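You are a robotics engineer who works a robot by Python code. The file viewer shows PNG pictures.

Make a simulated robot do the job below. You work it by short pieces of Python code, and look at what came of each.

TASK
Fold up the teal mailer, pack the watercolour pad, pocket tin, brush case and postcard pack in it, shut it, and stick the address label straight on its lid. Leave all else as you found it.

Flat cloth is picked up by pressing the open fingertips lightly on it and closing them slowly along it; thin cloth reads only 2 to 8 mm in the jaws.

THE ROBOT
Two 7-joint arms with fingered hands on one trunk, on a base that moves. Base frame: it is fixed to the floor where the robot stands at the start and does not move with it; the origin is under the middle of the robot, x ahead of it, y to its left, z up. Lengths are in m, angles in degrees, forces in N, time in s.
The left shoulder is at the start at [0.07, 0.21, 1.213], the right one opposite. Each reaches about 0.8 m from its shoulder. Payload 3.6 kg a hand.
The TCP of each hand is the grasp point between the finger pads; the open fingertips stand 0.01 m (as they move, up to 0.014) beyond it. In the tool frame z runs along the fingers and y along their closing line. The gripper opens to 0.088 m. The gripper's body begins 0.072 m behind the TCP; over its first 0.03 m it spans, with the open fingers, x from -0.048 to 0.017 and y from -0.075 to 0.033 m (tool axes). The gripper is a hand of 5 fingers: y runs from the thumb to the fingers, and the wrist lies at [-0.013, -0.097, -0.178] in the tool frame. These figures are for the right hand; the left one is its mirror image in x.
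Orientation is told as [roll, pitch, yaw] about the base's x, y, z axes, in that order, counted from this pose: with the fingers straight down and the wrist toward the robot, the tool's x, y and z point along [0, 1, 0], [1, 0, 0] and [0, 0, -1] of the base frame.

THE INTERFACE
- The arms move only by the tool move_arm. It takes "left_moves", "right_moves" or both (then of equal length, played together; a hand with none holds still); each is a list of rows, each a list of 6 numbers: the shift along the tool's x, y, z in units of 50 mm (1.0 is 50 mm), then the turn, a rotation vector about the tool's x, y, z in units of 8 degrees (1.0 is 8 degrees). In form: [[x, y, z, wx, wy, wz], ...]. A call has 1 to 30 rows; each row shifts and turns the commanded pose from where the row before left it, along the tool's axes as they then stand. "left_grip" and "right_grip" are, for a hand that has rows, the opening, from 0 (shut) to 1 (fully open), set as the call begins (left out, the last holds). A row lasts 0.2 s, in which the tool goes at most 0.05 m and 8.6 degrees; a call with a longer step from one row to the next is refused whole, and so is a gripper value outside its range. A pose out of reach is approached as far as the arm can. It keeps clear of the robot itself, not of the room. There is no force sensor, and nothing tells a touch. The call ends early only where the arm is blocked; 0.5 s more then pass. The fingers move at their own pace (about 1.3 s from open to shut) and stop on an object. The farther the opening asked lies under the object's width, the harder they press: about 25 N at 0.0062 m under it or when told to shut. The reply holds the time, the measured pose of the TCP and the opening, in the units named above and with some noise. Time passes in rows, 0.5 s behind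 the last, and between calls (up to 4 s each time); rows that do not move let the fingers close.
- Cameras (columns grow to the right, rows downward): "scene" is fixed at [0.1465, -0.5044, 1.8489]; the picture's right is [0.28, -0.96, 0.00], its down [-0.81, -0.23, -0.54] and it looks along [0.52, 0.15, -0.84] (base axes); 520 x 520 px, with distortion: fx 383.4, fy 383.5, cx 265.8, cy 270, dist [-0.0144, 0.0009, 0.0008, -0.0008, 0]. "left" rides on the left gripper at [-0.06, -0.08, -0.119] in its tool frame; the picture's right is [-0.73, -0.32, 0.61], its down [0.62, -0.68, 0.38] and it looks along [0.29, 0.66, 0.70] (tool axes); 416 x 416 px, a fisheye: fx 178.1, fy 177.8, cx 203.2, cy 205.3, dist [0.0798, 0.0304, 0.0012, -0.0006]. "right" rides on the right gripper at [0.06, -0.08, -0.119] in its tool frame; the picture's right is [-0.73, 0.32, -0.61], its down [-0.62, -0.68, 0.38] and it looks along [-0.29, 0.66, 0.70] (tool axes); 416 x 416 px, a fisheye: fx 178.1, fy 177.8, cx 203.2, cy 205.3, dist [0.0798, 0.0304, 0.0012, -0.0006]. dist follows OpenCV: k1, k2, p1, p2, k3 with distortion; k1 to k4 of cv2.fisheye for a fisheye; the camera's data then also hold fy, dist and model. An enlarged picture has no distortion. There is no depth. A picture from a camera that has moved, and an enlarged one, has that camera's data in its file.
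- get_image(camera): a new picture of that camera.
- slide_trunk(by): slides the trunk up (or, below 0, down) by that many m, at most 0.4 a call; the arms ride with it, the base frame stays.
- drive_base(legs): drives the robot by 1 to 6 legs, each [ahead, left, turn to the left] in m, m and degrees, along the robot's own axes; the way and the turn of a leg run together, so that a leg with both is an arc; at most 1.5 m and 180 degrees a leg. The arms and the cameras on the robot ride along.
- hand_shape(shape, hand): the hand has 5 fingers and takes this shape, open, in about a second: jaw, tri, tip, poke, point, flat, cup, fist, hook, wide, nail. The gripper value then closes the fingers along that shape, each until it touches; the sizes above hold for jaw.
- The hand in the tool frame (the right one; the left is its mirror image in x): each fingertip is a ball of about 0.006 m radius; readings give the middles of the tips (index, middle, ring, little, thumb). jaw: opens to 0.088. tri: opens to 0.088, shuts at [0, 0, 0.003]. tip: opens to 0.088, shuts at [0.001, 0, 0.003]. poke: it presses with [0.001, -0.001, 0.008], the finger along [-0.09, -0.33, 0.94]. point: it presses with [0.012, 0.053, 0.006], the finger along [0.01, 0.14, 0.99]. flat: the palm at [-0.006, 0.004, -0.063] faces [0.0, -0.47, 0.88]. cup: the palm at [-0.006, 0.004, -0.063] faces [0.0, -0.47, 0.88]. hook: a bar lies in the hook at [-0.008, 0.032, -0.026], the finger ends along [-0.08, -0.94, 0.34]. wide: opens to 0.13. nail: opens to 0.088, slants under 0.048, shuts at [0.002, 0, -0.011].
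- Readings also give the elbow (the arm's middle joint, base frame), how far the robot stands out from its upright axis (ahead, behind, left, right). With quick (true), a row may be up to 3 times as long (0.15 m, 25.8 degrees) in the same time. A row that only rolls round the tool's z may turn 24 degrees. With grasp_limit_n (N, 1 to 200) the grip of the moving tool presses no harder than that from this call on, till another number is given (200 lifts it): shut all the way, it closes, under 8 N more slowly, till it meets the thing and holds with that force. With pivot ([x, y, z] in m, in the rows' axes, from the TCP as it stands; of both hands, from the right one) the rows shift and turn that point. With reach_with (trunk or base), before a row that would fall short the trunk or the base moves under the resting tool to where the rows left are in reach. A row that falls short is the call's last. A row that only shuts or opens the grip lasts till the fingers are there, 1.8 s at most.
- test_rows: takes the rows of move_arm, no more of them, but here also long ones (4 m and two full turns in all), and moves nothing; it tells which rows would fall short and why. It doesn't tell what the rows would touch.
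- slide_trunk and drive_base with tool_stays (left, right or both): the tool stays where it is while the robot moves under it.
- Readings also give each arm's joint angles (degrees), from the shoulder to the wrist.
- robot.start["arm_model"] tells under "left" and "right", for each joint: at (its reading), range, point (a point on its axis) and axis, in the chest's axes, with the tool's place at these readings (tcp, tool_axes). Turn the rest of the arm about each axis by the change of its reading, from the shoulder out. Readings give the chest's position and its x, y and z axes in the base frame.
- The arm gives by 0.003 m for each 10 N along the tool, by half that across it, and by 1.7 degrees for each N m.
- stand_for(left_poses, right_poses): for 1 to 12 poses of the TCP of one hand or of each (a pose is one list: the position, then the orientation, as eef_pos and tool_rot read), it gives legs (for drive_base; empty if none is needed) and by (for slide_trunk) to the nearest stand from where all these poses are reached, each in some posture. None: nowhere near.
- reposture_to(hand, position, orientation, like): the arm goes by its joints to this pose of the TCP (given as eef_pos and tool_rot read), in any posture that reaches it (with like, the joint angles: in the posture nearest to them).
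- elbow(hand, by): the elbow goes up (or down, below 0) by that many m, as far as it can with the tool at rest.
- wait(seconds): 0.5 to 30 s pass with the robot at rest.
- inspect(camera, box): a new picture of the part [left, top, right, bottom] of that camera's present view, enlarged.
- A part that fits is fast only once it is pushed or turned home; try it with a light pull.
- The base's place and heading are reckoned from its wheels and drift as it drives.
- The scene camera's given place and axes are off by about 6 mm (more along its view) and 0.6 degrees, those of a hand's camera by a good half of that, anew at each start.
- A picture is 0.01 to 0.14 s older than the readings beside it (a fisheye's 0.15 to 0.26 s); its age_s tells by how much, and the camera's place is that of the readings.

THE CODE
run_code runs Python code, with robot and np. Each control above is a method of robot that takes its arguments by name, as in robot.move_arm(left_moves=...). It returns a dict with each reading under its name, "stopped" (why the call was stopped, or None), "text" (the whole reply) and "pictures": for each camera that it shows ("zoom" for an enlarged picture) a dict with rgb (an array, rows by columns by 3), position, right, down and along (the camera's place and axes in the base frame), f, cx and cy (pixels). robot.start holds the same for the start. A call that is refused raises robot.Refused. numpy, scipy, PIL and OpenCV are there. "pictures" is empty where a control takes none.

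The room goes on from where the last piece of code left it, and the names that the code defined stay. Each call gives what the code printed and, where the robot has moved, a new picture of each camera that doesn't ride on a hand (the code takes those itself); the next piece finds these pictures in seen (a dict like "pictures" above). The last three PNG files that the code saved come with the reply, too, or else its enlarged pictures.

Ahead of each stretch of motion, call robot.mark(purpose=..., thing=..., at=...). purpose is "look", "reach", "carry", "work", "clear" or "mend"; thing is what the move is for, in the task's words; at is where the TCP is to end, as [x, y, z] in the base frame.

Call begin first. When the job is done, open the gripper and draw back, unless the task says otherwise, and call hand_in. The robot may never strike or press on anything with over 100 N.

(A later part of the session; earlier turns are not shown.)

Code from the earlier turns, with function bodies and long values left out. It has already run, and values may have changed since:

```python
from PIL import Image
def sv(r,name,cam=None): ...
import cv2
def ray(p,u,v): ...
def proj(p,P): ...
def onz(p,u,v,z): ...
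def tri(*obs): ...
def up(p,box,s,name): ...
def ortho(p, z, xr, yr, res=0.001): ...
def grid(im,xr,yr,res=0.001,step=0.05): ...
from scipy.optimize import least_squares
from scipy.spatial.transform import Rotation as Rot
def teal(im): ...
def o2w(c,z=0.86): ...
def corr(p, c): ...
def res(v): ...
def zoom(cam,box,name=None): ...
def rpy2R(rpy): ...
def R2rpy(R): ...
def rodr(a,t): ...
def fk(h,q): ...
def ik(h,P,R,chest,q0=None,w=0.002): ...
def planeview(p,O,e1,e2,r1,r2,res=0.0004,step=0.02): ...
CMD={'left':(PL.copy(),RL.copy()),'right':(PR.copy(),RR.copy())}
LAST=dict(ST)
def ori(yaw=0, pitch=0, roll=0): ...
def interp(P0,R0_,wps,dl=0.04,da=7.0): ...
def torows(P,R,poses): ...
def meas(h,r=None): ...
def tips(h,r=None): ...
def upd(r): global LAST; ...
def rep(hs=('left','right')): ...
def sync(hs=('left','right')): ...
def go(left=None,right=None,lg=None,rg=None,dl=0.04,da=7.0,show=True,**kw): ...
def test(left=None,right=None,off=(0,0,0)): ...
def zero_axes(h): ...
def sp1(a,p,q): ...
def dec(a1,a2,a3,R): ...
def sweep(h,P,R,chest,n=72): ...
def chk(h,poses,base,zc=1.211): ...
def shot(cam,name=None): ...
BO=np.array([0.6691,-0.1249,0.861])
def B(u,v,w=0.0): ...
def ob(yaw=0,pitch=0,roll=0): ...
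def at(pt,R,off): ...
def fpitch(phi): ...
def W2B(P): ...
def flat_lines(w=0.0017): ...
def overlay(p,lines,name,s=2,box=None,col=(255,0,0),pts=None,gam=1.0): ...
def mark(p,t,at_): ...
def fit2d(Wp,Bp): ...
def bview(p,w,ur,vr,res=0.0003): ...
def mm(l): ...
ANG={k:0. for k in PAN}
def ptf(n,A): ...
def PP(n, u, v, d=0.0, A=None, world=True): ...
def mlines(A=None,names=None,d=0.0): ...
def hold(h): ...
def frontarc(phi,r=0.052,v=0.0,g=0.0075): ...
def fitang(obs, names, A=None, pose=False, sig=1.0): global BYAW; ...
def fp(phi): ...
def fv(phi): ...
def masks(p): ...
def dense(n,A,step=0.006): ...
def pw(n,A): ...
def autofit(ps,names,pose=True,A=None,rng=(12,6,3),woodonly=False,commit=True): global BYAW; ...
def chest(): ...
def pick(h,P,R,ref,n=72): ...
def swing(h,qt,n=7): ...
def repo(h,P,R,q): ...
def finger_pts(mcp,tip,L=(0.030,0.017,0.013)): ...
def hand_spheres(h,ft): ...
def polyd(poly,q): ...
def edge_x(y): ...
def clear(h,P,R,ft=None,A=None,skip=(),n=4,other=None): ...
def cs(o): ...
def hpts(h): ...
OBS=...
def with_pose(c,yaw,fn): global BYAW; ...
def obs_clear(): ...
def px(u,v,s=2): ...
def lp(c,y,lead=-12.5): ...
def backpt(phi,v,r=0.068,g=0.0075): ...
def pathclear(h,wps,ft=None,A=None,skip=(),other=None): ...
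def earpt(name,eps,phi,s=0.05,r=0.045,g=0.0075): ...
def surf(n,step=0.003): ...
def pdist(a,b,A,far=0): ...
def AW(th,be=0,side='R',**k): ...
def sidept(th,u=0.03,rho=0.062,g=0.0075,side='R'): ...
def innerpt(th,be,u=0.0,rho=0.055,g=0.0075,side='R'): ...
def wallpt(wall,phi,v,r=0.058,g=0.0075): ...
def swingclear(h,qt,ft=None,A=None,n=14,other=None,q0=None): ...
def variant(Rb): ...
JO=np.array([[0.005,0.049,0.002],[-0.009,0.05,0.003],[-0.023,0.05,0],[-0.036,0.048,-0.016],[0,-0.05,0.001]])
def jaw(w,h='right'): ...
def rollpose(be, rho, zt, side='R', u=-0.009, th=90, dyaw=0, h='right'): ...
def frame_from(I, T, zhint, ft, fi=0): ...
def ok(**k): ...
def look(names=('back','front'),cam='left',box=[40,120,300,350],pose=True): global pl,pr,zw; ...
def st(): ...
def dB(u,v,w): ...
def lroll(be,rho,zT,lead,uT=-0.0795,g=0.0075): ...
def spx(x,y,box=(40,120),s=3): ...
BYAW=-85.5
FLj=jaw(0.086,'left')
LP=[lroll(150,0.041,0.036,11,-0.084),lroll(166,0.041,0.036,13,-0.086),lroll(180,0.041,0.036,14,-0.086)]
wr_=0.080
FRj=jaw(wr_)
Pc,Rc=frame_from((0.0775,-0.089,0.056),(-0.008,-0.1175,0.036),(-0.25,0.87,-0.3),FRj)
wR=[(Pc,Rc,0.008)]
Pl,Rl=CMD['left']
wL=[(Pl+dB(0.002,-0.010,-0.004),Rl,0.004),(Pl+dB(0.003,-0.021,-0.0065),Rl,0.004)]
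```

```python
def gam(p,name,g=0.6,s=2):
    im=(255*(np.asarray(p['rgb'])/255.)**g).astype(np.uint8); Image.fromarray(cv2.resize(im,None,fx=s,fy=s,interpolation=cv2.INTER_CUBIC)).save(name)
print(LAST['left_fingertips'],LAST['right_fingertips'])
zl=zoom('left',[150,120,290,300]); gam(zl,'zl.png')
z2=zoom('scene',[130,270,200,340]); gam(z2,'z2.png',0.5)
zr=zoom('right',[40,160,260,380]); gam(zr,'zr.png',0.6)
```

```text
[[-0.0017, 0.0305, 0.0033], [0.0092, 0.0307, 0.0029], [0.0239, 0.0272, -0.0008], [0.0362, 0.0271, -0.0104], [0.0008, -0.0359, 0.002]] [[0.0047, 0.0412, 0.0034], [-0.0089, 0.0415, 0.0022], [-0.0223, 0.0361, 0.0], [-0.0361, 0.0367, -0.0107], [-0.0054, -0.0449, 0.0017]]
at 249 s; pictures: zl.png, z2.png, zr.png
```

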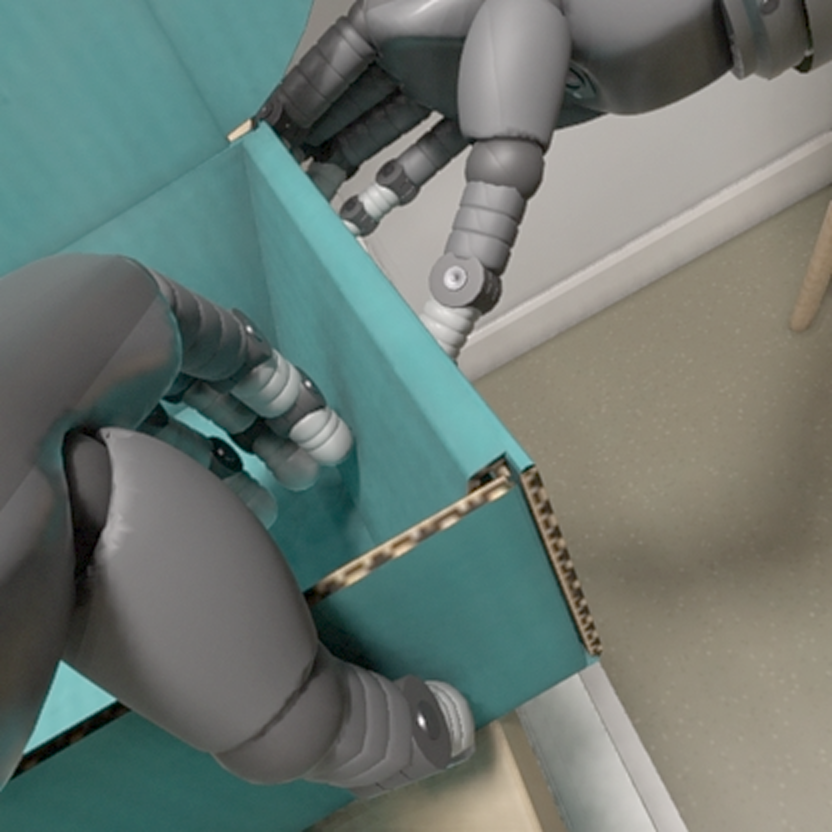

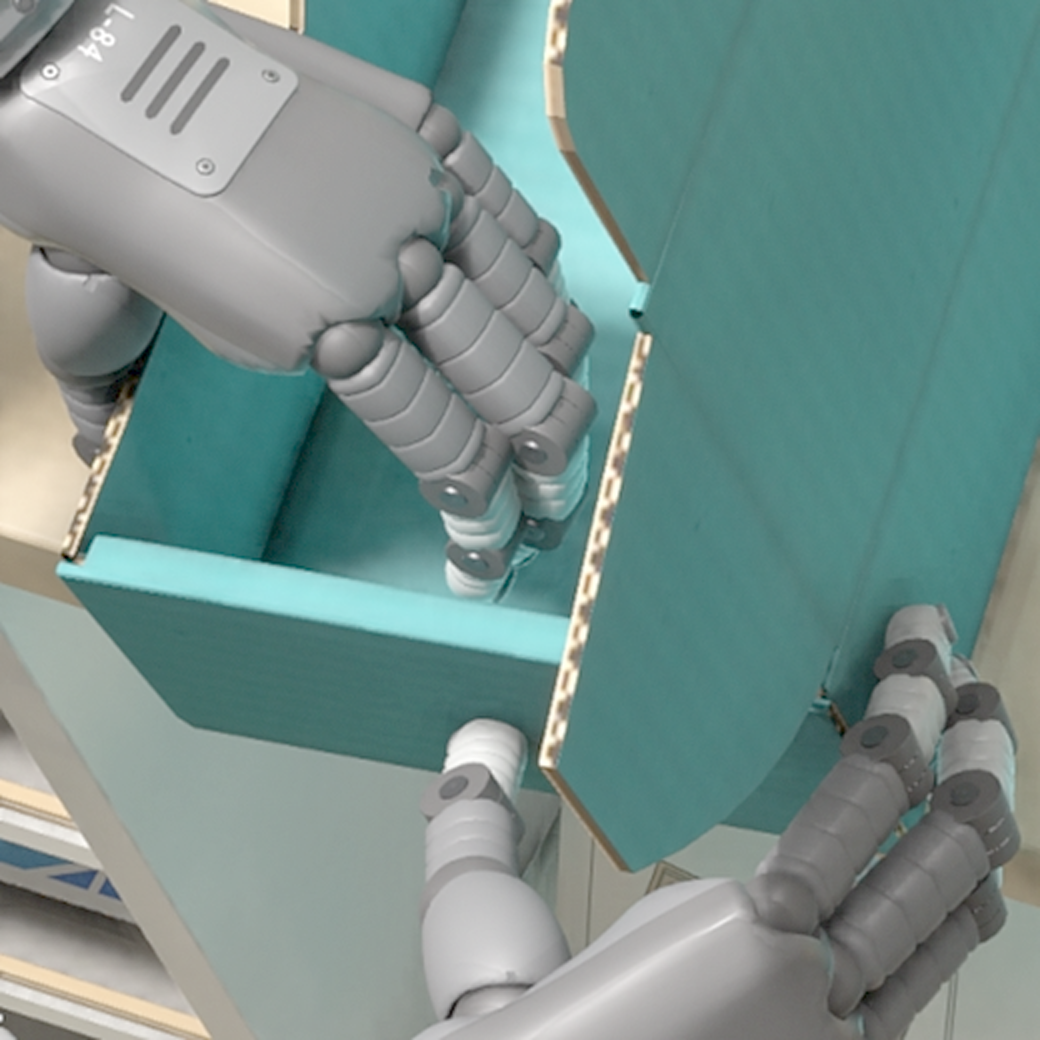

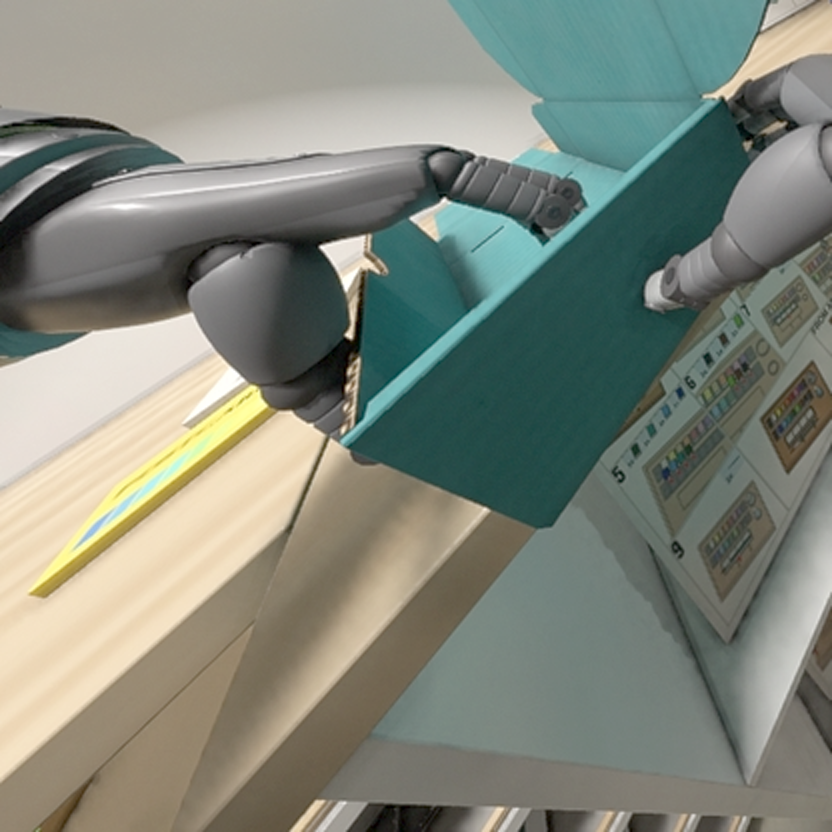

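```python
def fit6(obs,names,A=None,x0p=None,lines=()):
    A=dict(A or ANG)
    def W(x,q):
        return BO+np.r_[x[0],x[1],x[2]]/1000+Rot.from_euler('xyz',[x[3],x[4],BYAW+x[5]],degrees=True).apply(q)
    def f(x):
        for i,n in enumerate(names): A[n]=x[6+i]
        out=[proj(o[0],W(x,PP(o[2],o[3][0]/1000,o[3][1]/1000,o[4] if len(o)>4 else 0,A,False)))[0]-np.array(o[1]) for o in obs]
        for o in lines:
            a,b=[proj(o[0],W(x,PP(o[2],e[0]/1000,e[1]/1000,o[5],A,False)))[0] for e in (o[3],o[4])]
            d=(b-a)/np.linalg.norm(b-a); e=np.array(o[1])-a; out.append([d[0]*e[1]-d[1]*e[0]])
        return np.concatenate(out+[0.02*(x[6:]-x0[6:])])
    x0=np.r_[np.zeros(6),[A[n] for n in names]]
    r=least_squares(f,x0,loss='soft_l1'); e=f(r.x)
    print('pose',np.round(r.x[:6],1),{n:round(float(A[n]),1) for n in names},'res',np.round(e,1))
    Rm=Rot.from_euler('xyz',[r.x[3],r.x[4],BYAW+r.x[5]],degrees=True).as_matrix(); O=BO+r.x[:3]/1000
    return A,O,Rm
obs=[(zl,px(263,122),'sideR',(73,-188.5),-0.001),(zl,px(532,468),'sideR',(-73,-188.5),-0.001),(zl,px(600,657),'sideR',(-73,-112.8),-0.001),
(zl,px(470,478),'innerR',(-68.5,-194.7),-0.001),(zl,px(243,142),'innerR',(68.5,-194.7),-0.001),(zl,px(508,483),'front',(-145,-109.5),0),
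(z2,px(60,572),'sideR',(-73,-188.5),-0.001),(z2,px(190,722),'sideR',(-73,-112.8),-0.001),(z2,px(98,535),'innerR',(-68.5,-194.7),-0.001),(z2,px(548,768),'dustR',(255.5,-167.5),0),(z2,px(630,870),'dustR',(207,-167.5),0),(z2,px(645,337),'dustR',(278,-101.7),0),
(zr,px(343,442),'sideR',(-73,-188.5),-0.001),(zr,px(545,527),'sideR',(-73,-112.8),-0.001),(zr,px(722,98),'sideR',(73,-188.5),-0.001),(zr,px(540,100),'lid',(146.5,101.7),0.001)]
ln=[(zl,px(272,310),'innerR',(68.5,-194.7),(66,-267.5),-0.001),(zl,px(258,220),'innerR',(68.5,-194.7),(66,-267.5),-0.001)]
A,O6,R6=fit6(obs,['sideR','stripR','innerR','front','back','lid'],AW(90,161),lines=ln)
for h in ('left','right'): print(h,np.round((tips(h)-O6)@R6*1000,1).tolist())
```

```text
pose [ 3.5 -1.2  5.2  6.  -1.6 -2.4] {'sideR': 89.9, 'stripR': 104.5, 'innerR': 57.1, 'front': 89.7, 'back': 90.5, 'lid': -1.1} res [-0.9 -0.8 -3.2 -0.4 -4.4 -1.2 -2.2 -0.3  0.2  0.8 -4.6  0.9 -3.3  0.2
  0.3  0.6 -1.9  2.1  1.6  0.8 -0.6  1.9 -0.6 -0.9  0.3 11.2  0.1  3.5
 -2.8  4.1  0.8  1.3  0.3 -0.6 -0.   0.5 -0.5  0.   0.  -0. ]
left [[-9.9, -86.9, 41.0], [-9.0, -76.5, 38.0], [-11.7, -61.2, 36.7], [-11.6, -46.5, 42.0], [-75.9, -81.1, 36.0]]
right [[80.3, -89.1, 55.3], [83.8, -94.9, 43.5], [82.2, -103.3, 31.6], [88.3, -117.5, 23.5], [1.4, -120.4, 37.5]]
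at 249 s; pictures: none, as the robot has not moved
```

```python
BO[:2]=O6[:2]; BYAW=BYAW-2.4
Pl,Rl=CMD['left']; Pr,Rr=CMD['right']
wL=[(Pl+dB(0.003,-0.004,0.003),Rl,0.002)]
wR=[(Pr+dB(0,0.007,0.005),Rr,0.003)]
if ok(left=wL,right=wR):
    go(left=wL,right=wR)
    st(); print('sep',np.round((W2B(tips('left')[0])-W2B(tips('right')[4]))*1000,1))
    zl=zoom('left',[150,120,290,300]); gam(zl,'zl.png')
    z2=zoom('scene',[115,200,245,350]); gam(z2,'z2.png',0.6)
```

```text
left pos [ 0.5525 -0.0522  0.8987] rpy [-12.1, -5.6, -88.0] err mm [ 5.3  1.2 -0.1] deg [-0.2 -0.5  1.1] w 0.0521 q [73.6, 19.2, -106.4, 68.3, -47.8, 43.5, 117.6]
right pos [ 0.5456 -0.1348  0.9098] rpy [70.9, -9.3, -67.1] err mm [-6.  -2.6 -1.1] deg [0.  1.1 1.4] w 0.0833 q [-7.3, 11.5, -37.1, 101.0, -75.7, -55.6, 156.8]
t 250.4 stopped None chest [0.0648, -0.0305, 1.283] base [0.062, -0.03, -0.1]
left [[-11.2, -94.0, 38.4], [-7.7, -84.2, 35.5], [-10.5, -68.9, 35.6], [-10.5, -54.8, 42.4], [-75.4, -87.5, 31.5]]
right [[84.1, -87.2, 58.5], [85.8, -90.0, 46.1], [90.2, -97.1, 34.0], [97.4, -113.7, 27.0], [-2.1, -123.2, 31.3]]
sep [-9.1 29.2  7.2]
at 250 s; pictures: scene, zl.png, z2.png
```

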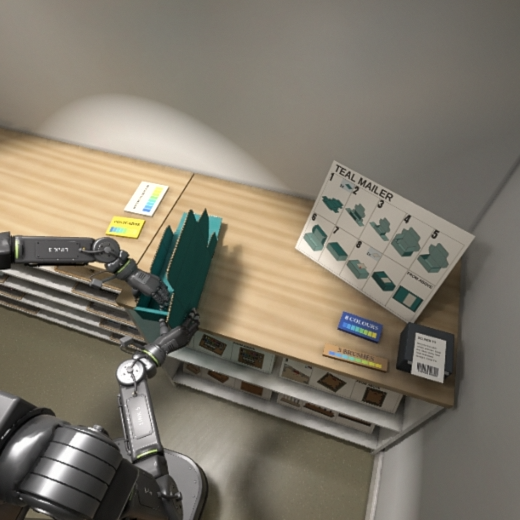

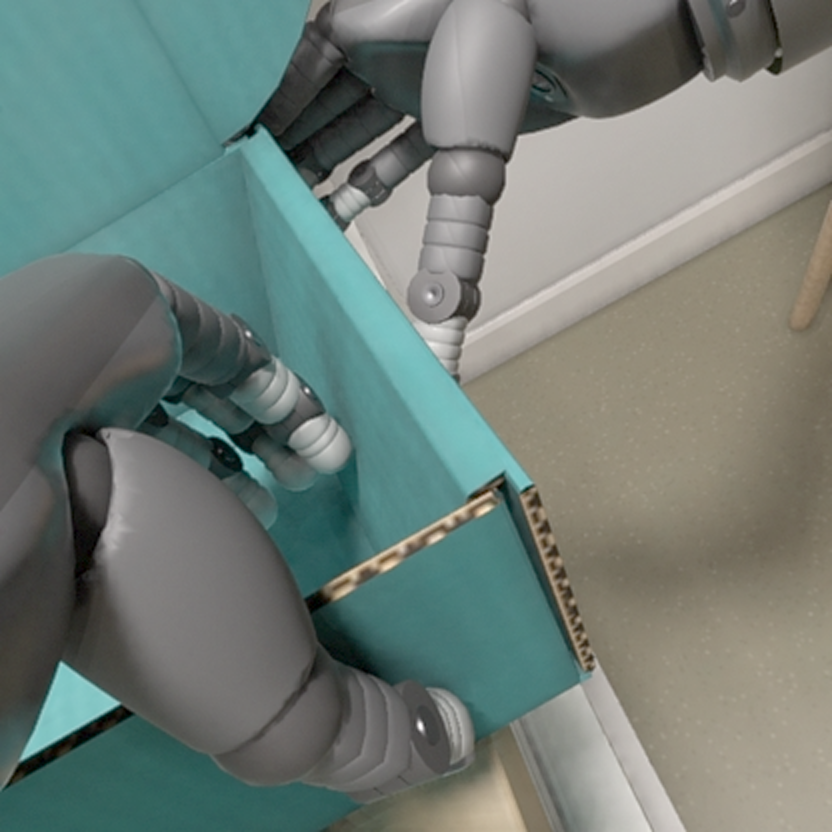

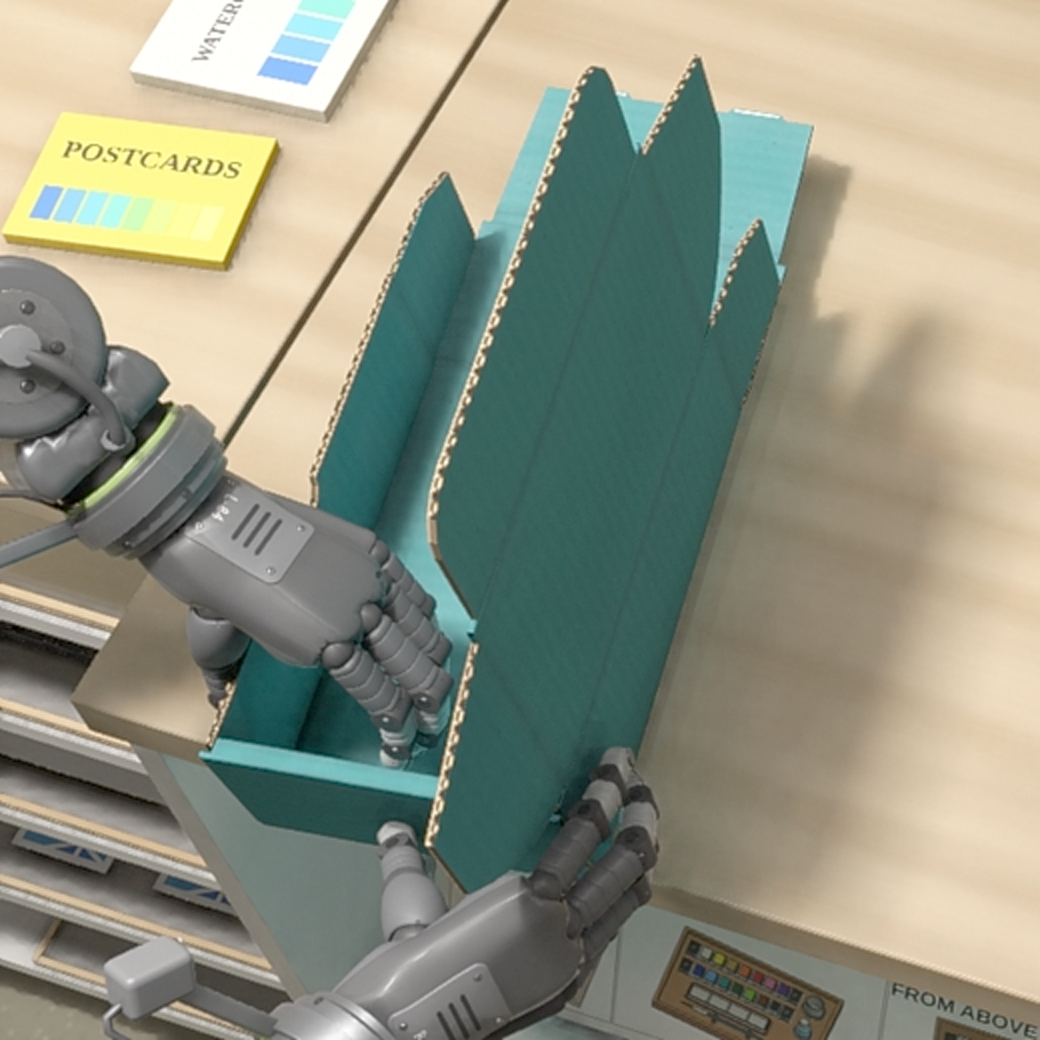

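```python
print(LAST['left_fingertips'],LAST['right_fingertips'])
Pl,Rl=CMD['left']; Pr,Rr=CMD['right']
wL=[(Pl+dB(0.002,-0.003,0.0),Rl,0.002)]
wR=[(Pr+dB(0,0.007,0.003),Rr,0.003)]
if ok(left=wL,right=wR):
    go(left=wL,right=wR)
    st(); print('sep',np.round((W2B(tips('left')[0])-W2B(tips('right')[4]))*1000,1))
    print(LAST['left_fingertips'],LAST['right_fingertips'])
    zl=zoom('left',[150,120,290,300]); gam(zl,'zl.png')
    z2=zoom('scene',[115,200,245,350]); gam(z2,'z2.png',0.6)
```

```text
[[-0.0012, 0.0281, 0.0018], [0.0092, 0.0307, 0.0029], [0.0239, 0.0272, -0.0008], [0.0362, 0.0271, -0.0104], [0.002, -0.0368, 0.0017]] [[0.004, 0.0461, 0.0029], [-0.0087, 0.0448, 0.004], [-0.023, 0.0448, 0.0003], [-0.0357, 0.0454, -0.0143], [-0.0097, -0.0502, -0.0004]]
left pos [ 0.5522 -0.0528  0.9001] rpy [-11.8, -5.7, -87.8] err mm [7.8 2.8 1.3] deg [-0.3 -0.8  1.3] w 0.0533 q [74.0, 19.3, -106.7, 69.1, -48.1, 42.8, 118.3]
right pos [ 0.5512 -0.1337  0.91  ] rpy [70.5, -10.0, -66.6] err mm [-7.4 -2.1 -3.9] deg [-0.8  1.2  1.8] w 0.0806 q [-6.6, 11.4, -37.0, 100.5, -75.2, -55.1, 155.9]
t 251.7 stopped None chest [0.0653, -0.0294, 1.2833] base [0.062, -0.0299, -0.1]
left [[-11.9, -93.4, 39.1], [-7.2, -84.4, 37.0], [-10.0, -69.1, 37.2], [-10.1, -55.1, 44.1], [-76.9, -87.5, 32.5]]
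right [[83.3, -81.0, 60.1], [86.6, -83.5, 45.8], [91.0, -90.4, 35.1], [98.0, -108.2, 27.2], [-1.1, -113.9, 34.6]]
sep [-10.7  20.5   4.4]
[[-0.0003, 0.0267, 0.0023], [0.0092, 0.0307, 0.0029], [0.0239, 0.0272, -0.0008], [0.0362, 0.0271, -0.0104], [0.0024, -0.0389, 0.0018]] [[0.0048, 0.0464, 0.0028], [-0.01, 0.0462, 0.0044], [-0.0229, 0.0463, 0.0006], [-0.0368, 0.0459, -0.0148], [-0.0055, -0.0472, 0.0017]]
at 252 s; pictures: scene, zl.png, z2.png
```

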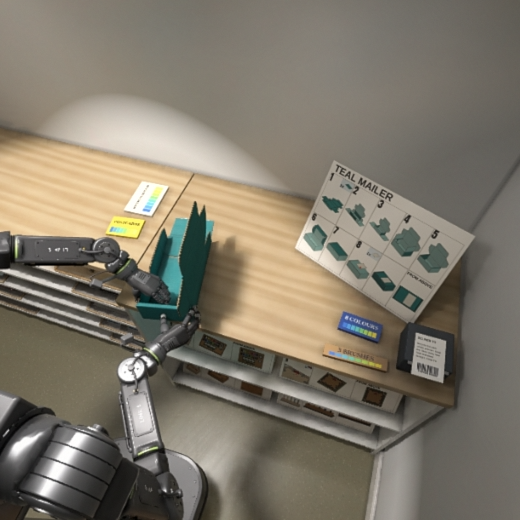

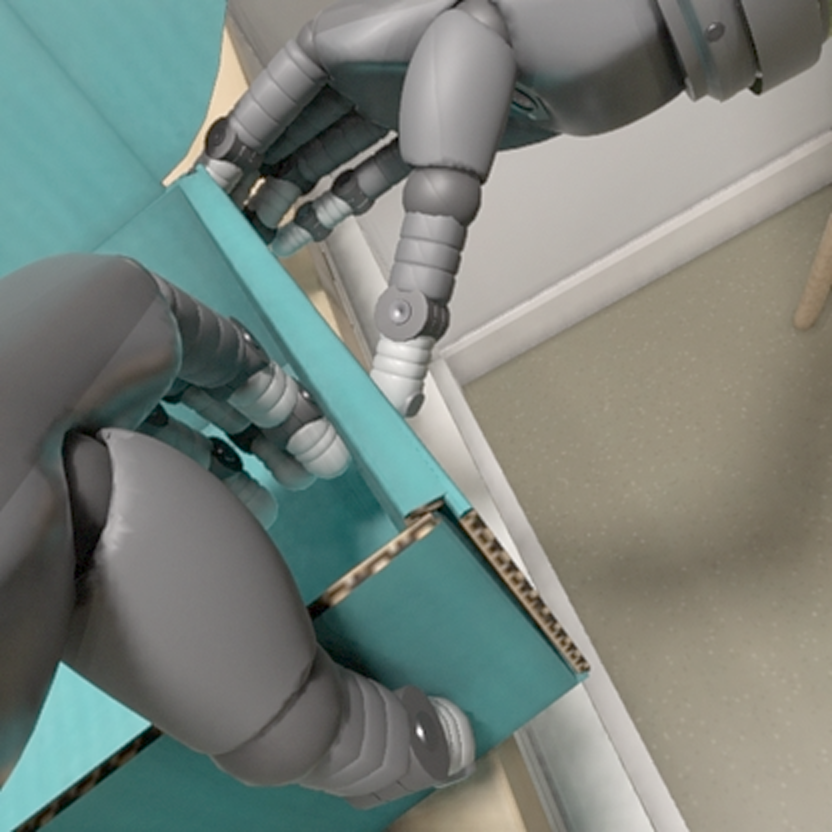

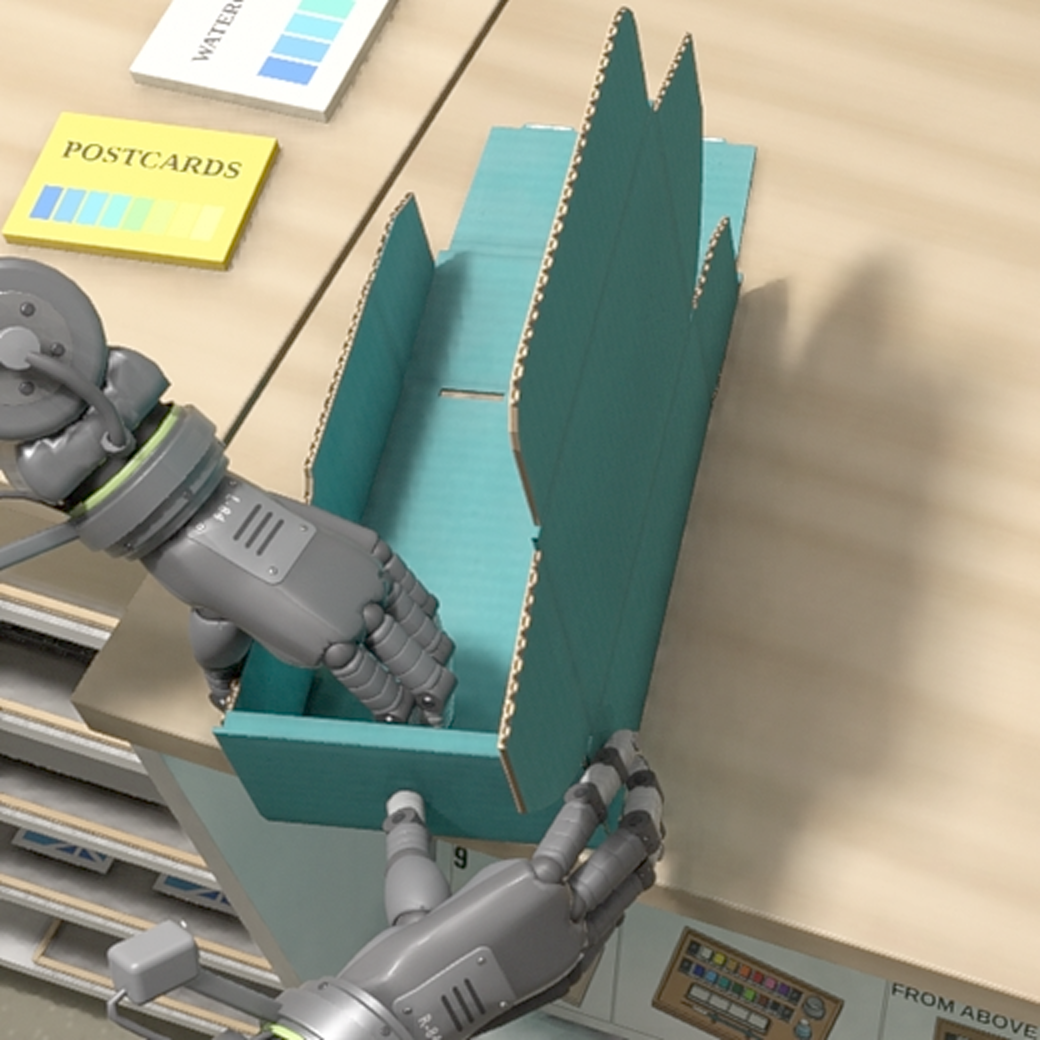

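```python
Pl,Rl=CMD['left']; Pr,Rr=CMD['right']
wL=[(Pl+dB(-0.002,0.012,0.0),Rl,0.006),(Pl+dB(-0.008,0.030,0.012),Rl,0.012)]
wR=[(Pr+dB(0,-0.012,-0.002),Rr,0.006),(Pr+dB(0.012,-0.022,-0.002),Rr,0.008)]
if ok(left=wL,right=wR):
    mark('clear','teal mailer',wL[-1][0])
    go(left=wL,right=wR)
    zl=zoom('left',[120,100,320,300]); gam(zl,'zl.png')
    ANG.update(AW(90,180)); BYAW=-82; ANG['front']=85; ANG['back']=85
    zw=zoom('scene',[100,190,320,410]); autofit([zw],[],rng=(20,12,6,3)); overlay(zw,mlines(ANG),'o.png',2)
    pr=shot('right'); overlay(pr,mlines(ANG),'o3.png',2,gam=0.7); st()
```

```text
left pos [ 0.5744 -0.0464  0.9088] rpy [-12.6, -5.5, -89.1] err mm [ 0.8 -1.3 -2. ] deg [-0.1  0.  -0.1] w 0.055 q [73.8, 17.0, -104.4, 61.2, -45.8, 49.7, 114.1]
right pos [ 0.5377 -0.1461  0.9112] rpy [71.5, -9.6, -68.6] err mm [ 0.  -0.7 -0.7] deg [-0.   0.4 -0. ] w 0.0813 q [-8.5, 13.2, -37.4, 102.5, -76.2, -57.3, 158.4]
t 253.8 stopped None chest [0.0653, -0.0294, 1.2837] base [0.062, -0.0299, -0.1]
{} [ 0.6558 -0.0866  0.8615] -85.25 n 189 med 0.25
left [[-13.3, -85.6, 49.2], [-11.2, -72.5, 45.3], [-10.1, -57.2, 45.9], [-11.4, -43.9, 53.7], [-81.5, -75.6, 41.7]]
right [[87.0, -104.4, 60.6], [94.6, -108.1, 46.7], [98.7, -114.9, 35.8], [105.1, -132.8, 27.6], [3.8, -133.2, 44.2]]
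at 254 s; pictures: scene, zl.png, o.png, o3.png
```

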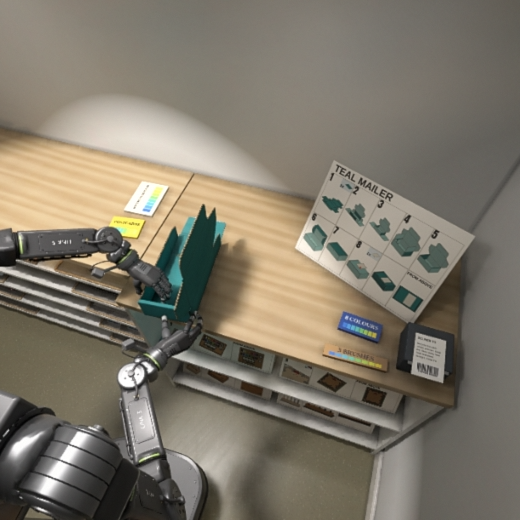

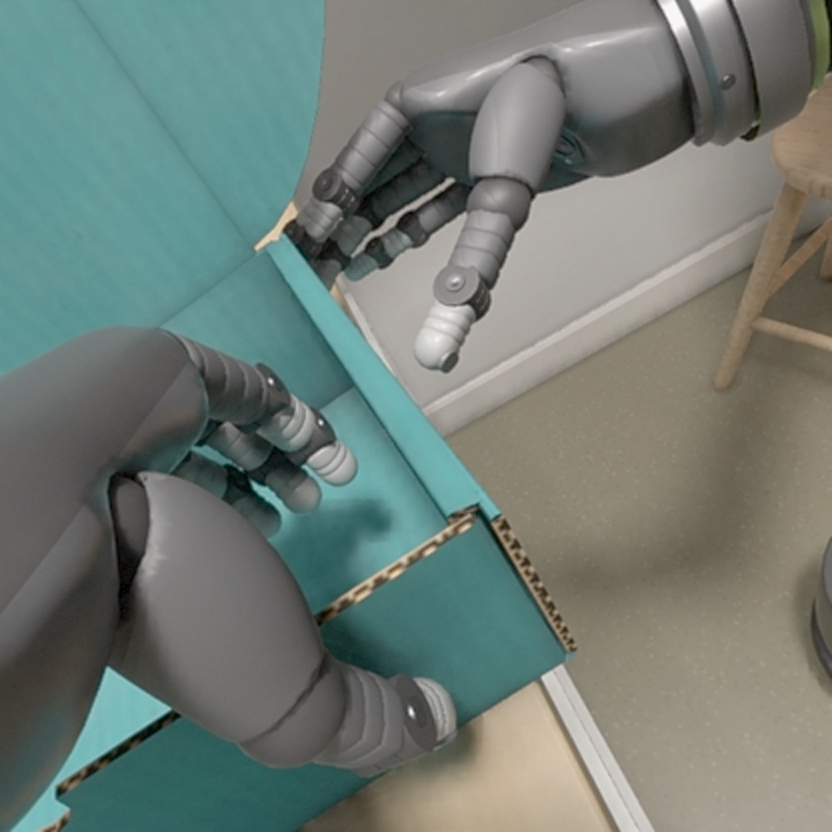

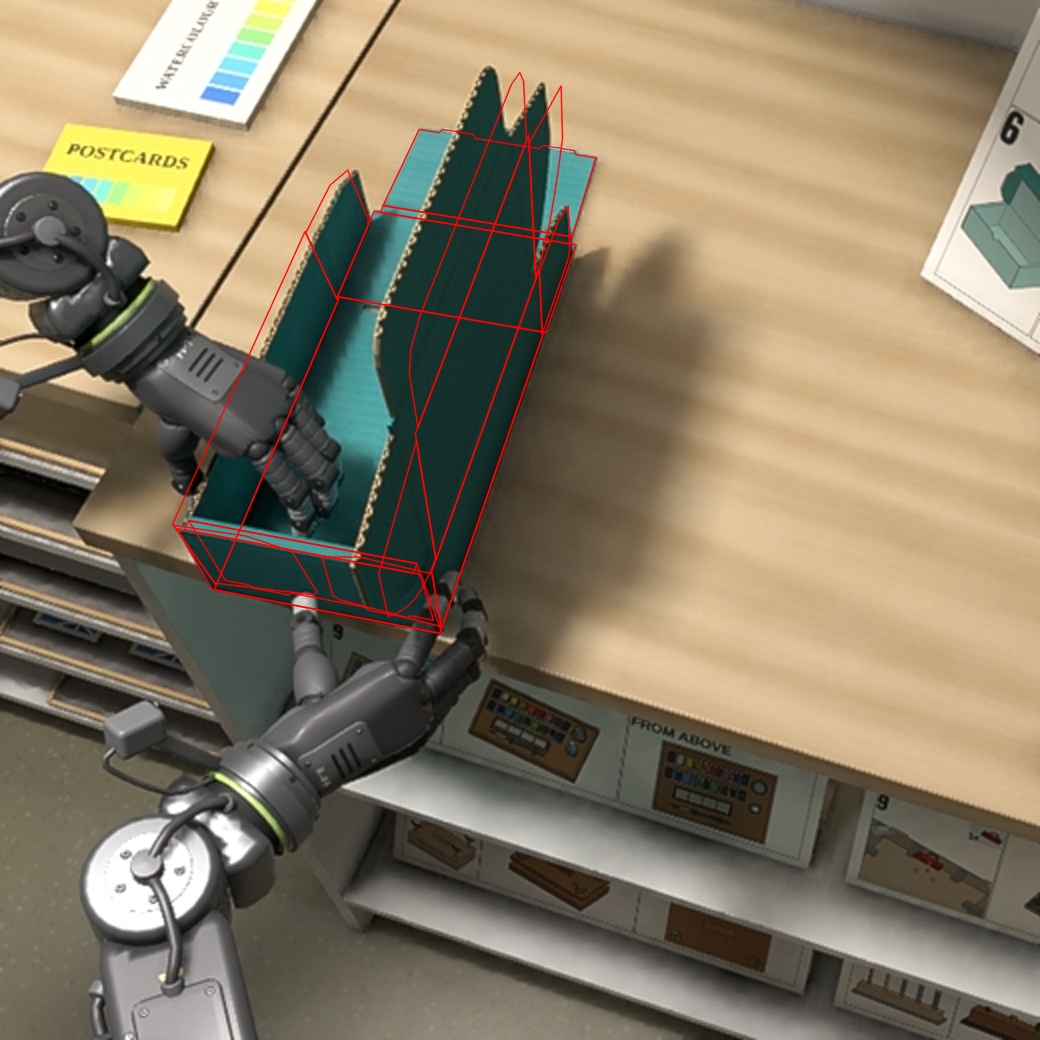

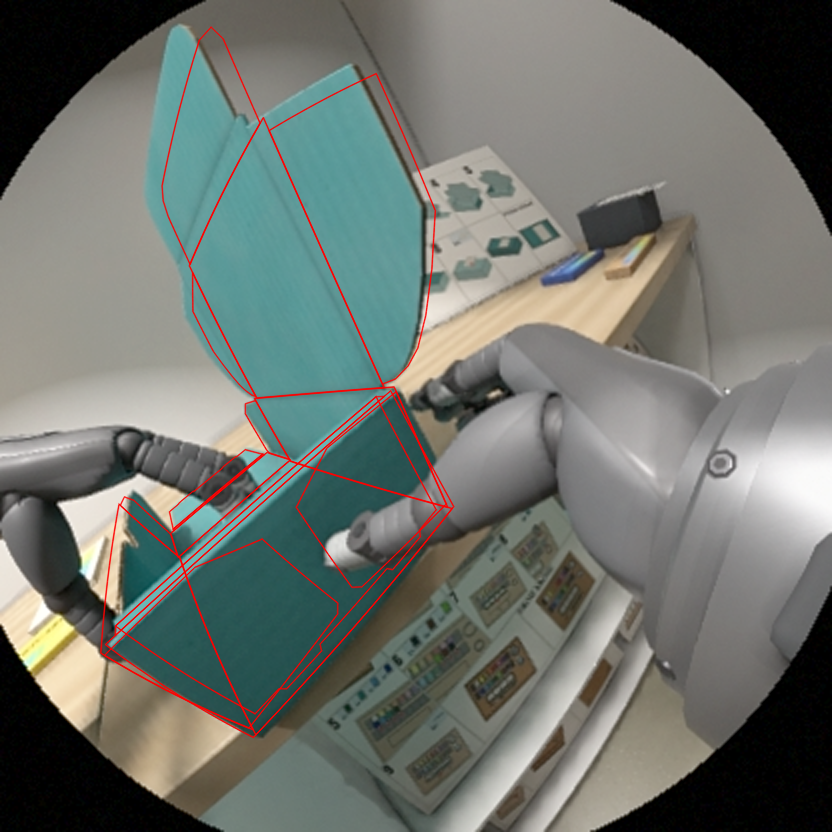

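```python
ANG['front']=89; ANG['back']=89; ANG['lid']=0; ANG['feR']=90; ANG['beR']=90
print(OBS)
def boxpinch(o,yaw,lag=0,v=0.005,z=0.042,pitch=0):
    Rz=Rot.from_euler('z',yaw,degrees=True).as_matrix()
    return np.r_[o,BO[2]]+Rz@[-0.0715,v,z],ori(yaw+lag,pitch,0)
PATH=[((BO[0],BO[1]),BYAW,0,0),((0.635,-0.12),-78,3,0.004),((0.62,-0.135),-60,6,0.004),((0.62,-0.135),-35,6,0.004),((0.62,-0.13),-10,6,0.004),((0.63,-0.11),12,6,0.004)]
wL=[boxpinch(o,y,lag,z=0.042+dz) for o,y,lag,dz in PATH]
print(test(left=wL)[:300])
for P,R in wL[::5]:
    for x in sweep('left',P,R,chest(),18): print('  mg %.0f'%x[0],np.round(x[1]),np.round(x[2],2))
    print()
```

```text
{'post': array([[0.842, 0.239],
       [0.857, 0.131],
       [0.781, 0.121],
       [0.766, 0.229]]), 'pad': array([[1.022, 0.225],
       [1.025, 0.121],
       [0.878, 0.116],
       [0.875, 0.22 ]]), 'board': array([[ 0.893, -0.377],
       [ 0.727, -0.76 ],
       [ 0.9  , -0.84 ],
       [ 1.07 , -0.455]]), 'brush': array([[ 0.593, -0.537],
       [ 0.593, -0.705],
       [ 0.56 , -0.705],
       [ 0.56 , -0.537]]), 'tin': array([[ 0.7  , -0.567],
       [ 0.689, -0.68 ],
       [ 0.635, -0.673],
       [ 0.646, -0.56 ]])}
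left hand would fall short: row 4, 5, 6 (row 4: joint 5, 7 at its end (1 is at the shoulder); short by 0.017 m and 13.0 degrees; another posture of the arm reaches the last pose; with reach_with the robot looks for a place from which the rows are in reach)
left fingertips at the last pose, as now be
  mg 1 [ 47.  -3. -18.  46.  46. -80. -72.] [0.38 0.16 1.1 ]
  mg 1 [  47.   -3.  -18.   46. -134.   80.  108.] [0.38 0.16 1.1 ]
  mg 7 [ 51.   3. -37.  46.  63. -74. -67.] [0.39 0.18 1.11]
  mg 7 [  51.    3.  -37.   46. -117.   74.  113.] [0.39 0.18 1.11]
  mg 15 [ 56.   9. -56.  46.  81. -66. -65.] [0.4  0.2  1.13]
  mg 15 [ 56.   9. -56.  46. -99.  66. 115.] [0.4  0.2  1.13]
  mg 23 [ 63.  12. -76.  46.  99. -58. -65.] [0.41 0.22 1.15]
  mg 23 [ 63.  12. -76.  46. -81.  58. 115.] [0.41 0.22 1.15]
  mg 31 [ 71.  12. -96.  46. 119. -50. -68.] [0.42 0.22 1.18]
  mg 31 [ 71.  12. -96.  46. -61.  50. 112.] [0.42 0.22 1.18]
  mg 22 [  79.   10. -116.   46.  142.  -44.  -75.] [0.43 0.21 1.21]
  mg 31 [  79.   10. -116.   46.  -38.   44.  105.] [0.43 0.21 1.21]
  mg 12 [  85.    6. -135.   46.  -11.   41.   94.] [0.44 0.19 1.24]

  mg 6 [  84.   -9. -122.   78.   53.  -75.  122.] [0.43 0.11 1.24]
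  mg 6 [  84.   -9. -122.   78. -127.   75.  -58.] [0.43 0.11 1.24]
  mg 6 [  93.  -17. -135.   78.   66.  -64.  129.] [0.42 0.08 1.28]
  mg 6 [  93.  -17. -135.   78. -114.   64.  -51.] [0.42 0.08 1.28]
at 254 s; pictures: scene
```

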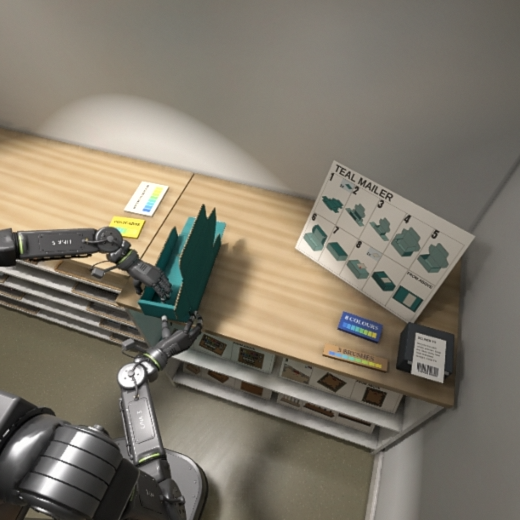

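```python
def rwall(o,yaw,lag=0,u=-0.018,z=0.040,pitch=0):
    Rz=Rot.from_euler('z',yaw,degrees=True).as_matrix()
    return np.r_[o,BO[2]]+Rz@[u,-0.1097,z],ori(yaw+90+lag,pitch,0)
Pr,Rr=CMD['right']
P0,R0=rwall((BO[0],BO[1]),BYAW)
app=[(Pr+dB(-0.01,-0.04,0.02),Rr),(P0+dB(0,-0.035,0.075),ob(90,-20,10)),(P0+[0,0,0.055],R0),(P0,R0)]
wR=[rwall(o,y,lag,z=0.040+dz) for o,y,lag,dz in PATH]
print(test(right=app+wR[1:])[:400])
for P,R in wR[::5]:
    for x in sweep('right',P,R,chest(),18): print('  mg %.0f'%x[0],np.round(x[1]),np.round(x[2],2))
    print()
```

```text
every row is in reach
right fingertips at the last pose, as now bent (base frame): [[0.614, -0.184, 0.899], [0.626, -0.175, 0.9], [0.639, -0.169, 0.904], [0.651, -0.164, 0.919], [0.651, -0.265, 0.9]]
  mg 9 [  96.   16. -138.  107.   30.  -52.  118.] [ 0.43 -0.31  1.29]
  mg 9 [  96.   16. -138.  107. -150.   52.  -62.] [ 0.43 -0.31  1.29]
  mg 21 [  82.   26. -121.  107.   28.  -60.  101.] [ 0.41 -0.35  1.23]
  mg 12 [  82.   26. -121.  107. -152.   60.  -79.] [ 0.41 -0.35  1.23]
  mg 14 [  66.   32. -100.  107.   24.  -67.   84.] [ 0.38 -0.38  1.17]
  mg 8 [  66.   32. -100.  107. -156.   67.  -96.] [ 0.38 -0.38  1.17]
  mg 8 [ 47.  32. -78. 107.  19. -73.  68.] [ 0.34 -0.38  1.1 ]
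  mg 3 [  47.   32.  -78.  107. -161.   73. -112.] [ 0.34 -0.38  1.1 ]
  mg 4 [ 31.  26. -57. 107.  11. -77.  51.] [ 0.29 -0.35  1.05]
  mg 2 [ 18.  15. -41. 107.   3. -79.  35.] [ 0.25 -0.3   1.01]
  mg 2 [  9.   2. -27. 107.  -5. -79.  18.] [ 0.21 -0.24  0.99]
  mg 4 [  3. -12. -15. 107. -13. -77.   1.] [ 0.18 -0.17  0.99]

  mg 1 [  83.   16. -146.   32.   -3.   74.   56.] [ 0.43 -0.3   1.22]
  mg 6 [  79.   19. -125.   32.  157.  -75. -119.] [ 0.42 -0.32  1.21]
  mg 6 [  79.   19. -125.   32.  -23.   75.   61.] [ 0.42 -0.32  1.21]
  mg 2 [  74.   22. -104.   32.  136.  -79. -114.] [ 0.41 -0.33  1.2 ]
  mg 2 [  74.   22. -104.   32.  -44.   79.   66.] [ 0.41 -0.33  1.2 ]
at 254 s; pictures: scene
```

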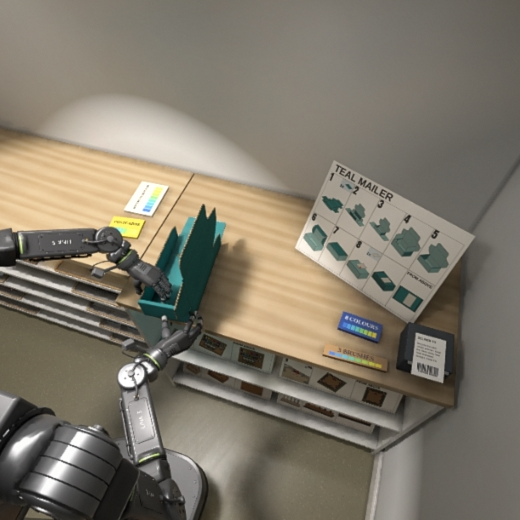

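```python
def ear2(name,eps,r,s=0.048,g=0.0072):
    A=dict(ANG); A[name]=eps; su=1 if name[0]=='b' else -1
    return W2B(PP(name,su*(0.0715+s),0.1095+r,-g,A))
def earplan():
    out=[]
    # (thumb point, index point, feL, beL)
    K=[((-0.092,0.160,0.046),(0.000,0.195,0.056),0,0),
       (ear2('feL',30,0.052,0.045),None,30,0),(ear2('feL',60,0.055,0.045),None,60,0),(ear2('feL',82,0.056,0.045),None,82,0)]
    return K
for e in (0,30,60,80,90,110,140): print(e,np.round(ear2('feL',e,0.055),3),np.round(ear2('feL',e,0.045),3),np.round(ear2('beL',e,0.055),3))
def show_post(h,P,R,ch,n=18,lim=8):
    s=[x for x in sweep(h,P,R,ch,n) if x[0]>lim]
    print(np.round(P,3),np.round(R2rpy(R)))
    for x in s: print('     mg %.0f'%x[0],np.round(x[1]),np.round(x[2],2))
def tst():
    FL_=jaw(0.062,'left')
    ps=[frame_from((0.037,0.07,0.052),(-0.037,0.07,0.045),(0,-0.9,-0.42),FL_),
        at(B(-0.03,0.255,-0.012),ob(-90,-68,0),jaw(0.07,'left')[1]),
        rollpose(90,0.052,0.036,side='L'),rollpose(180,0.048,0.03,side='L')]
    for ch in ([0.063,-0.03,1.2],[0.143,-0.03,1.2]):
        print('CH',ch)
        for p in ps: show_post('left',p[0],p[1],np.array(ch))
with_pose((0.63,-0.11),12,tst)
```

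```text
0 [-0.08   0.164  0.049] [-0.08   0.155  0.049] [0.08  0.165 0.049]
30 [-0.051  0.161  0.049] [-0.056  0.152  0.049] [0.051 0.161 0.049]
60 [-0.028  0.143  0.05 ] [-0.037  0.138  0.05 ] [0.028 0.143 0.05 ]
80 [-0.019  0.126  0.05 ] [-0.029  0.124  0.05 ] [0.019 0.126 0.05 ]
90 [-0.017  0.117  0.05 ] [-0.027  0.117  0.05 ] [0.017 0.117 0.05 ]
110 [-0.018  0.097  0.05 ] [-0.028  0.101  0.05 ] [0.018 0.097 0.05 ]
140 [-0.031  0.072  0.05 ] [-0.038  0.08   0.05 ] [0.031 0.072 0.05 ]
CH [0.063, -0.03, 1.2]
[ 0.616 -0.039  0.909] [-65.  -6.  12.]
     mg 15 [  7.  -8.  -8. 101.  32. -47.  33.] [0.2  0.14 0.9 ]
     mg 15 [   7.   -8.   -8.  101. -148.   47. -147.] [0.2  0.14 0.9 ]
     mg 30 [ 11.   7. -21. 101.  30. -38.  54.] [0.21 0.21 0.9 ]
     mg 14 [  11.    7.  -21.  101. -150.   38. -126.] [0.21 0.21 0.9 ]
     mg 43 [ 18.  20. -36. 101.  22. -31.  78.] [0.24 0.27 0.93]
     mg 43 [ 30.  30. -54. 101.   6. -27. 110.] [0.28 0.32 0.97]
     mg 28 [ 46.  37. -77. 101. -11. -28. 144.] [0.33 0.34 1.02]
     mg 9 [  65.   37. -101.  101.  155.   33.   -7.] [0.37 0.34 1.08]
     mg 9 [  82.   31. -124.  101.  -31.  -41. -163.] [0.4  0.32 1.14]
     mg 15 [  82.   31. -124.  101.  149.   41.   17.] [0.4  0.32 1.14]
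[0.532 0.148 0.813] [  0. -68. -78.]
[ 0.602 -0.024  0.926] [  0. -39. -78.]
     mg 15 [ 26.  11. -17.  85.  83. -66. -60.] [0.29 0.23 0.94]
     mg 15 [ 26.  11. -17.  85. -97.  66. 120.] [0.29 0.23 0.94]
     mg 28 [ 32.  23. -33.  85.  97. -53. -60.] [0.31 0.29 0.97]
     mg 28 [ 32.  23. -33.  85. -83.  53. 120.] [0.31 0.29 0.97]
     mg 42 [ 42.  32. -53.  85. 115. -39. -65.] [0.33 0.33 1.01]
     mg 42 [ 42.  32. -53.  85. -65.  39. 115.] [0.33 0.33 1.01]
     mg 21 [ 57.  38. -77.  85. 143. -29. -81.] [0.35 0.35 1.06]
     mg 52 [ 57.  38. -77.  85. -37.  29.  99.] [0.35 0.35 1.06]
     mg 45 [  74.   38. -102.   85.    4.   25.   69.] [0.38 0.35 1.12]
     mg 21 [  88.   33. -126.   85. -137.  -30. -138.] [0.4  0.33 1.18]
     mg 21 [  88.   33. -126.   85.   43.   30.   42.] [0.4  0.33 1.18]
[ 0.598 -0.005  0.894] [  0.   6. -78.]
     mg 19 [ 65.  26. -75.  84.  78. -62. -22.] [0.39 0.29 1.09]
     mg 14 [  65.   26.  -75.   84. -102.   62.  158.] [0.39 0.29 1.09]
     mg 33 [ 80.  27. -96.  84.  92. -48. -20.] [0.41 0.3  1.15]
     mg 12 [ 80.  27. -96.  84. -88.  48. 160.] [0.41 0.3  1.15]
     mg 29 [  93.   24. -118.   84.  109.  -35.  -24.] [0.42 0.28 1.2 ]
     mg 16 [  93.   24. -118.   84.  -71.   35.  156.] [0.42 0.28 1.2 ]
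     mg 10 [ 104.   16. -137.   84.  138.  -24.  -39.] [0.43 0.25 1.25]
     mg 10 [ 104.   16. -137.   84.  -42.   24.  141.] [0.43 0.25 1.25]
CH [0.143, -0.03, 1.2]
[ 0.616 -0.039  0.909] [-65.  -6.  12.]
     mg 16 [ -8.  -7. -11. 117.  29. -47.  36.] [0.2  0.14 0.89]
     mg 13 [  -8.   -7.  -11.  117. -151.   47. -144.] [0.2  0.14 0.89]
     mg 27 [ -3.   9. -23. 117.  22. -40.  59.] [0.22 0.22 0.89]
     mg 27 [  6.  24. -36. 117.  10. -35.  86.] [0.26 0.29 0.92]
     mg 27 [ 19.  35. -54. 117.  -6. -34. 118.] [0.31 0.34 0.96]
     mg 26 [ 39.  42. -78. 117. -20. -38. 146.] [0.37 0.37 1.01]
     mg 12 [  61.   42. -104.  117.  152.   45.  -10.] [0.42 0.37 1.07]
     mg 15 [  80.   35. -127.  117.  149.   54.   10.] [0.47 0.34 1.14]
[0.532 0.148 0.813] [  0. -68. -78.]
[ 0.602 -0.024  0.926] [  0. -39. -78.]
     mg 15 [ 12.  13. -15. 105.  78. -66. -53.] [0.3  0.24 0.91]
     mg 15 [  12.   13.  -15.  105. -102.   66.  127.] [0.3  0.24 0.91]
     mg 31 [ 19.  28. -30. 105.  89. -50. -51.] [0.32 0.31 0.94]
     mg 31 [ 19.  28. -30. 105. -91.  50. 129.] [0.32 0.31 0.94]
     mg 39 [ 31.  40. -49. 105. 102. -34. -53.] [0.35 0.36 0.99]
     mg 39 [ 31.  40. -49. 105. -78.  34. 127.] [0.35 0.36 0.99]
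     mg 36 [ 49.  47. -75. 105. 128. -19. -69.] [0.39 0.39 1.06]
     mg 39 [ 49.  47. -75. 105. -52.  19. 111.] [0.39 0.39 1.06]
     mg 39 [  72.   47. -104.  105.   16.   13.   54.] [0.43 0.39 1.12]
     mg 17 [  91.   40. -130.  105.   65.   24.   15.] [0.46 0.36 1.19]
[ 0.598 -0.005  0.894] [  0.   6. -78.]
     mg 18 [ 60.  34. -75. 105.  69. -63.  -7.] [0.45 0.33 1.07]
     mg 33 [ 79.  35. -98. 105.  77. -48.  -1.] [0.47 0.33 1.15]
     mg 27 [  96.   30. -120.  105.   87.  -32.    2.] [0.49 0.31 1.22]
     mg 8 [ 109.   20. -139.  105.  101.  -15.   -0.] [0.5  0.27 1.28]
at 254 s; pictures: none, as the robot has not moved
```

```python
WO=np.array([[0.004,0.071,-0.011],[-0.009,0.072,-0.011],[-0.023,0.072,-0.013],[-0.036,0.065,-0.028],[0,-0.071,-0.012]])
def wide(w,h='left'):
    t=jaw(w) if w<=0.088 else JO+(WO-JO)*(w-0.088)/0.042
    return t*[-1,1,1] if h=='left' else t
def lseq():
    zh=(0,-0.92,-0.38)
    E=[frame_from((0.045,0.235,0.06),(-0.095,0.205,0.05),zh,wide(0.13)),
       frame_from((0.082,0.16,0.054),(-0.06,0.16,0.046),zh,wide(0.13)),
       frame_from((0.032,0.072,0.052),(-0.032,0.072,0.045),zh,wide(0.052)),
       frame_from((0.032,0.29,0.03),(-0.032,0.29,0.025),zh,wide(0.052))]
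    F=wide(0.07)
    Wg=[at(innerpt(0,0,-0.01,0.058,g=0.015,side='L'),ob(-10,0,-85),F[0]),
        at(innerpt(30,12,-0.01,0.058,side='L'),ob(-20,-10,-75),F[0]),
        at(innerpt(60,35,-0.01,0.056,side='L'),ob(-60,-40,-30),F[0]),
        at(innerpt(89,64,-0.01,0.054,side='L'),ob(-90,-42,0),F[0])]
    Rr_=[rollpose(b,r,z,side='L')[:2] for b,r,z in ((90,0.052,0.036),(135,0.05,0.034),(180,0.048,0.03))]
    return E+Wg+Rr_
LS=with_pose((0.63,-0.11),12,lseq)
Pl,Rl=CMD['left']
SB=(np.array([0.50,0.20,1.00]),LS[0][1])
for o in (0,-0.07):
    print(test(left=[(Pl+[0,0,0.06]+np.array([0,0,o]),Rl),SB]+LS,off=np.array([0,0,o]))[:330])
    print(test(right=[(p[0]+[0,0,o],p[1]) for p in app[:2]]+app[2:]+wR[1:]+[(with_pose((0.63,-0.11),12,lambda:B(0,-0.035,0.01)),ori(70,-10,0))],off=np.array([0,0,o]))[:330])
```

```text
every row is in reach
left fingertips at the last pose, as now bent (base frame): [[0.603, -0.04, 0.885], [0.616, -0.037, 0.885], [0.63, -0.033, 0.888], [0.641, -0.03, 0.899], [0.588, 0.027, 0.893]]
every row is in reach
right fingertips at the last pose, as now bent (base frame): [[0.643, -0.102, 0.872], [0.658, -0.102, 0.874], [0.671, -0.106, 0.878], [0.683, -0.112, 0.893], [0.622, -0.187, 0.859]]
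every row is in reach
left fingertips at the last pose, as now bent (base frame): [[0.603, -0.04, 0.955], [0.616, -0.037, 0.955], [0.63, -0.033, 0.958], [0.641, -0.03, 0.969], [0.588, 0.027, 0.963]]
every row is in reach
right fingertips at the last pose, as now bent (base frame): [[0.644, -0.102, 0.942], [0.658, -0.102, 0.944], [0.671, -0.106, 0.948], [0.683, -0.112, 0.963], [0.623, -0.187, 0.929]]
at 254 s; pictures: scene
```

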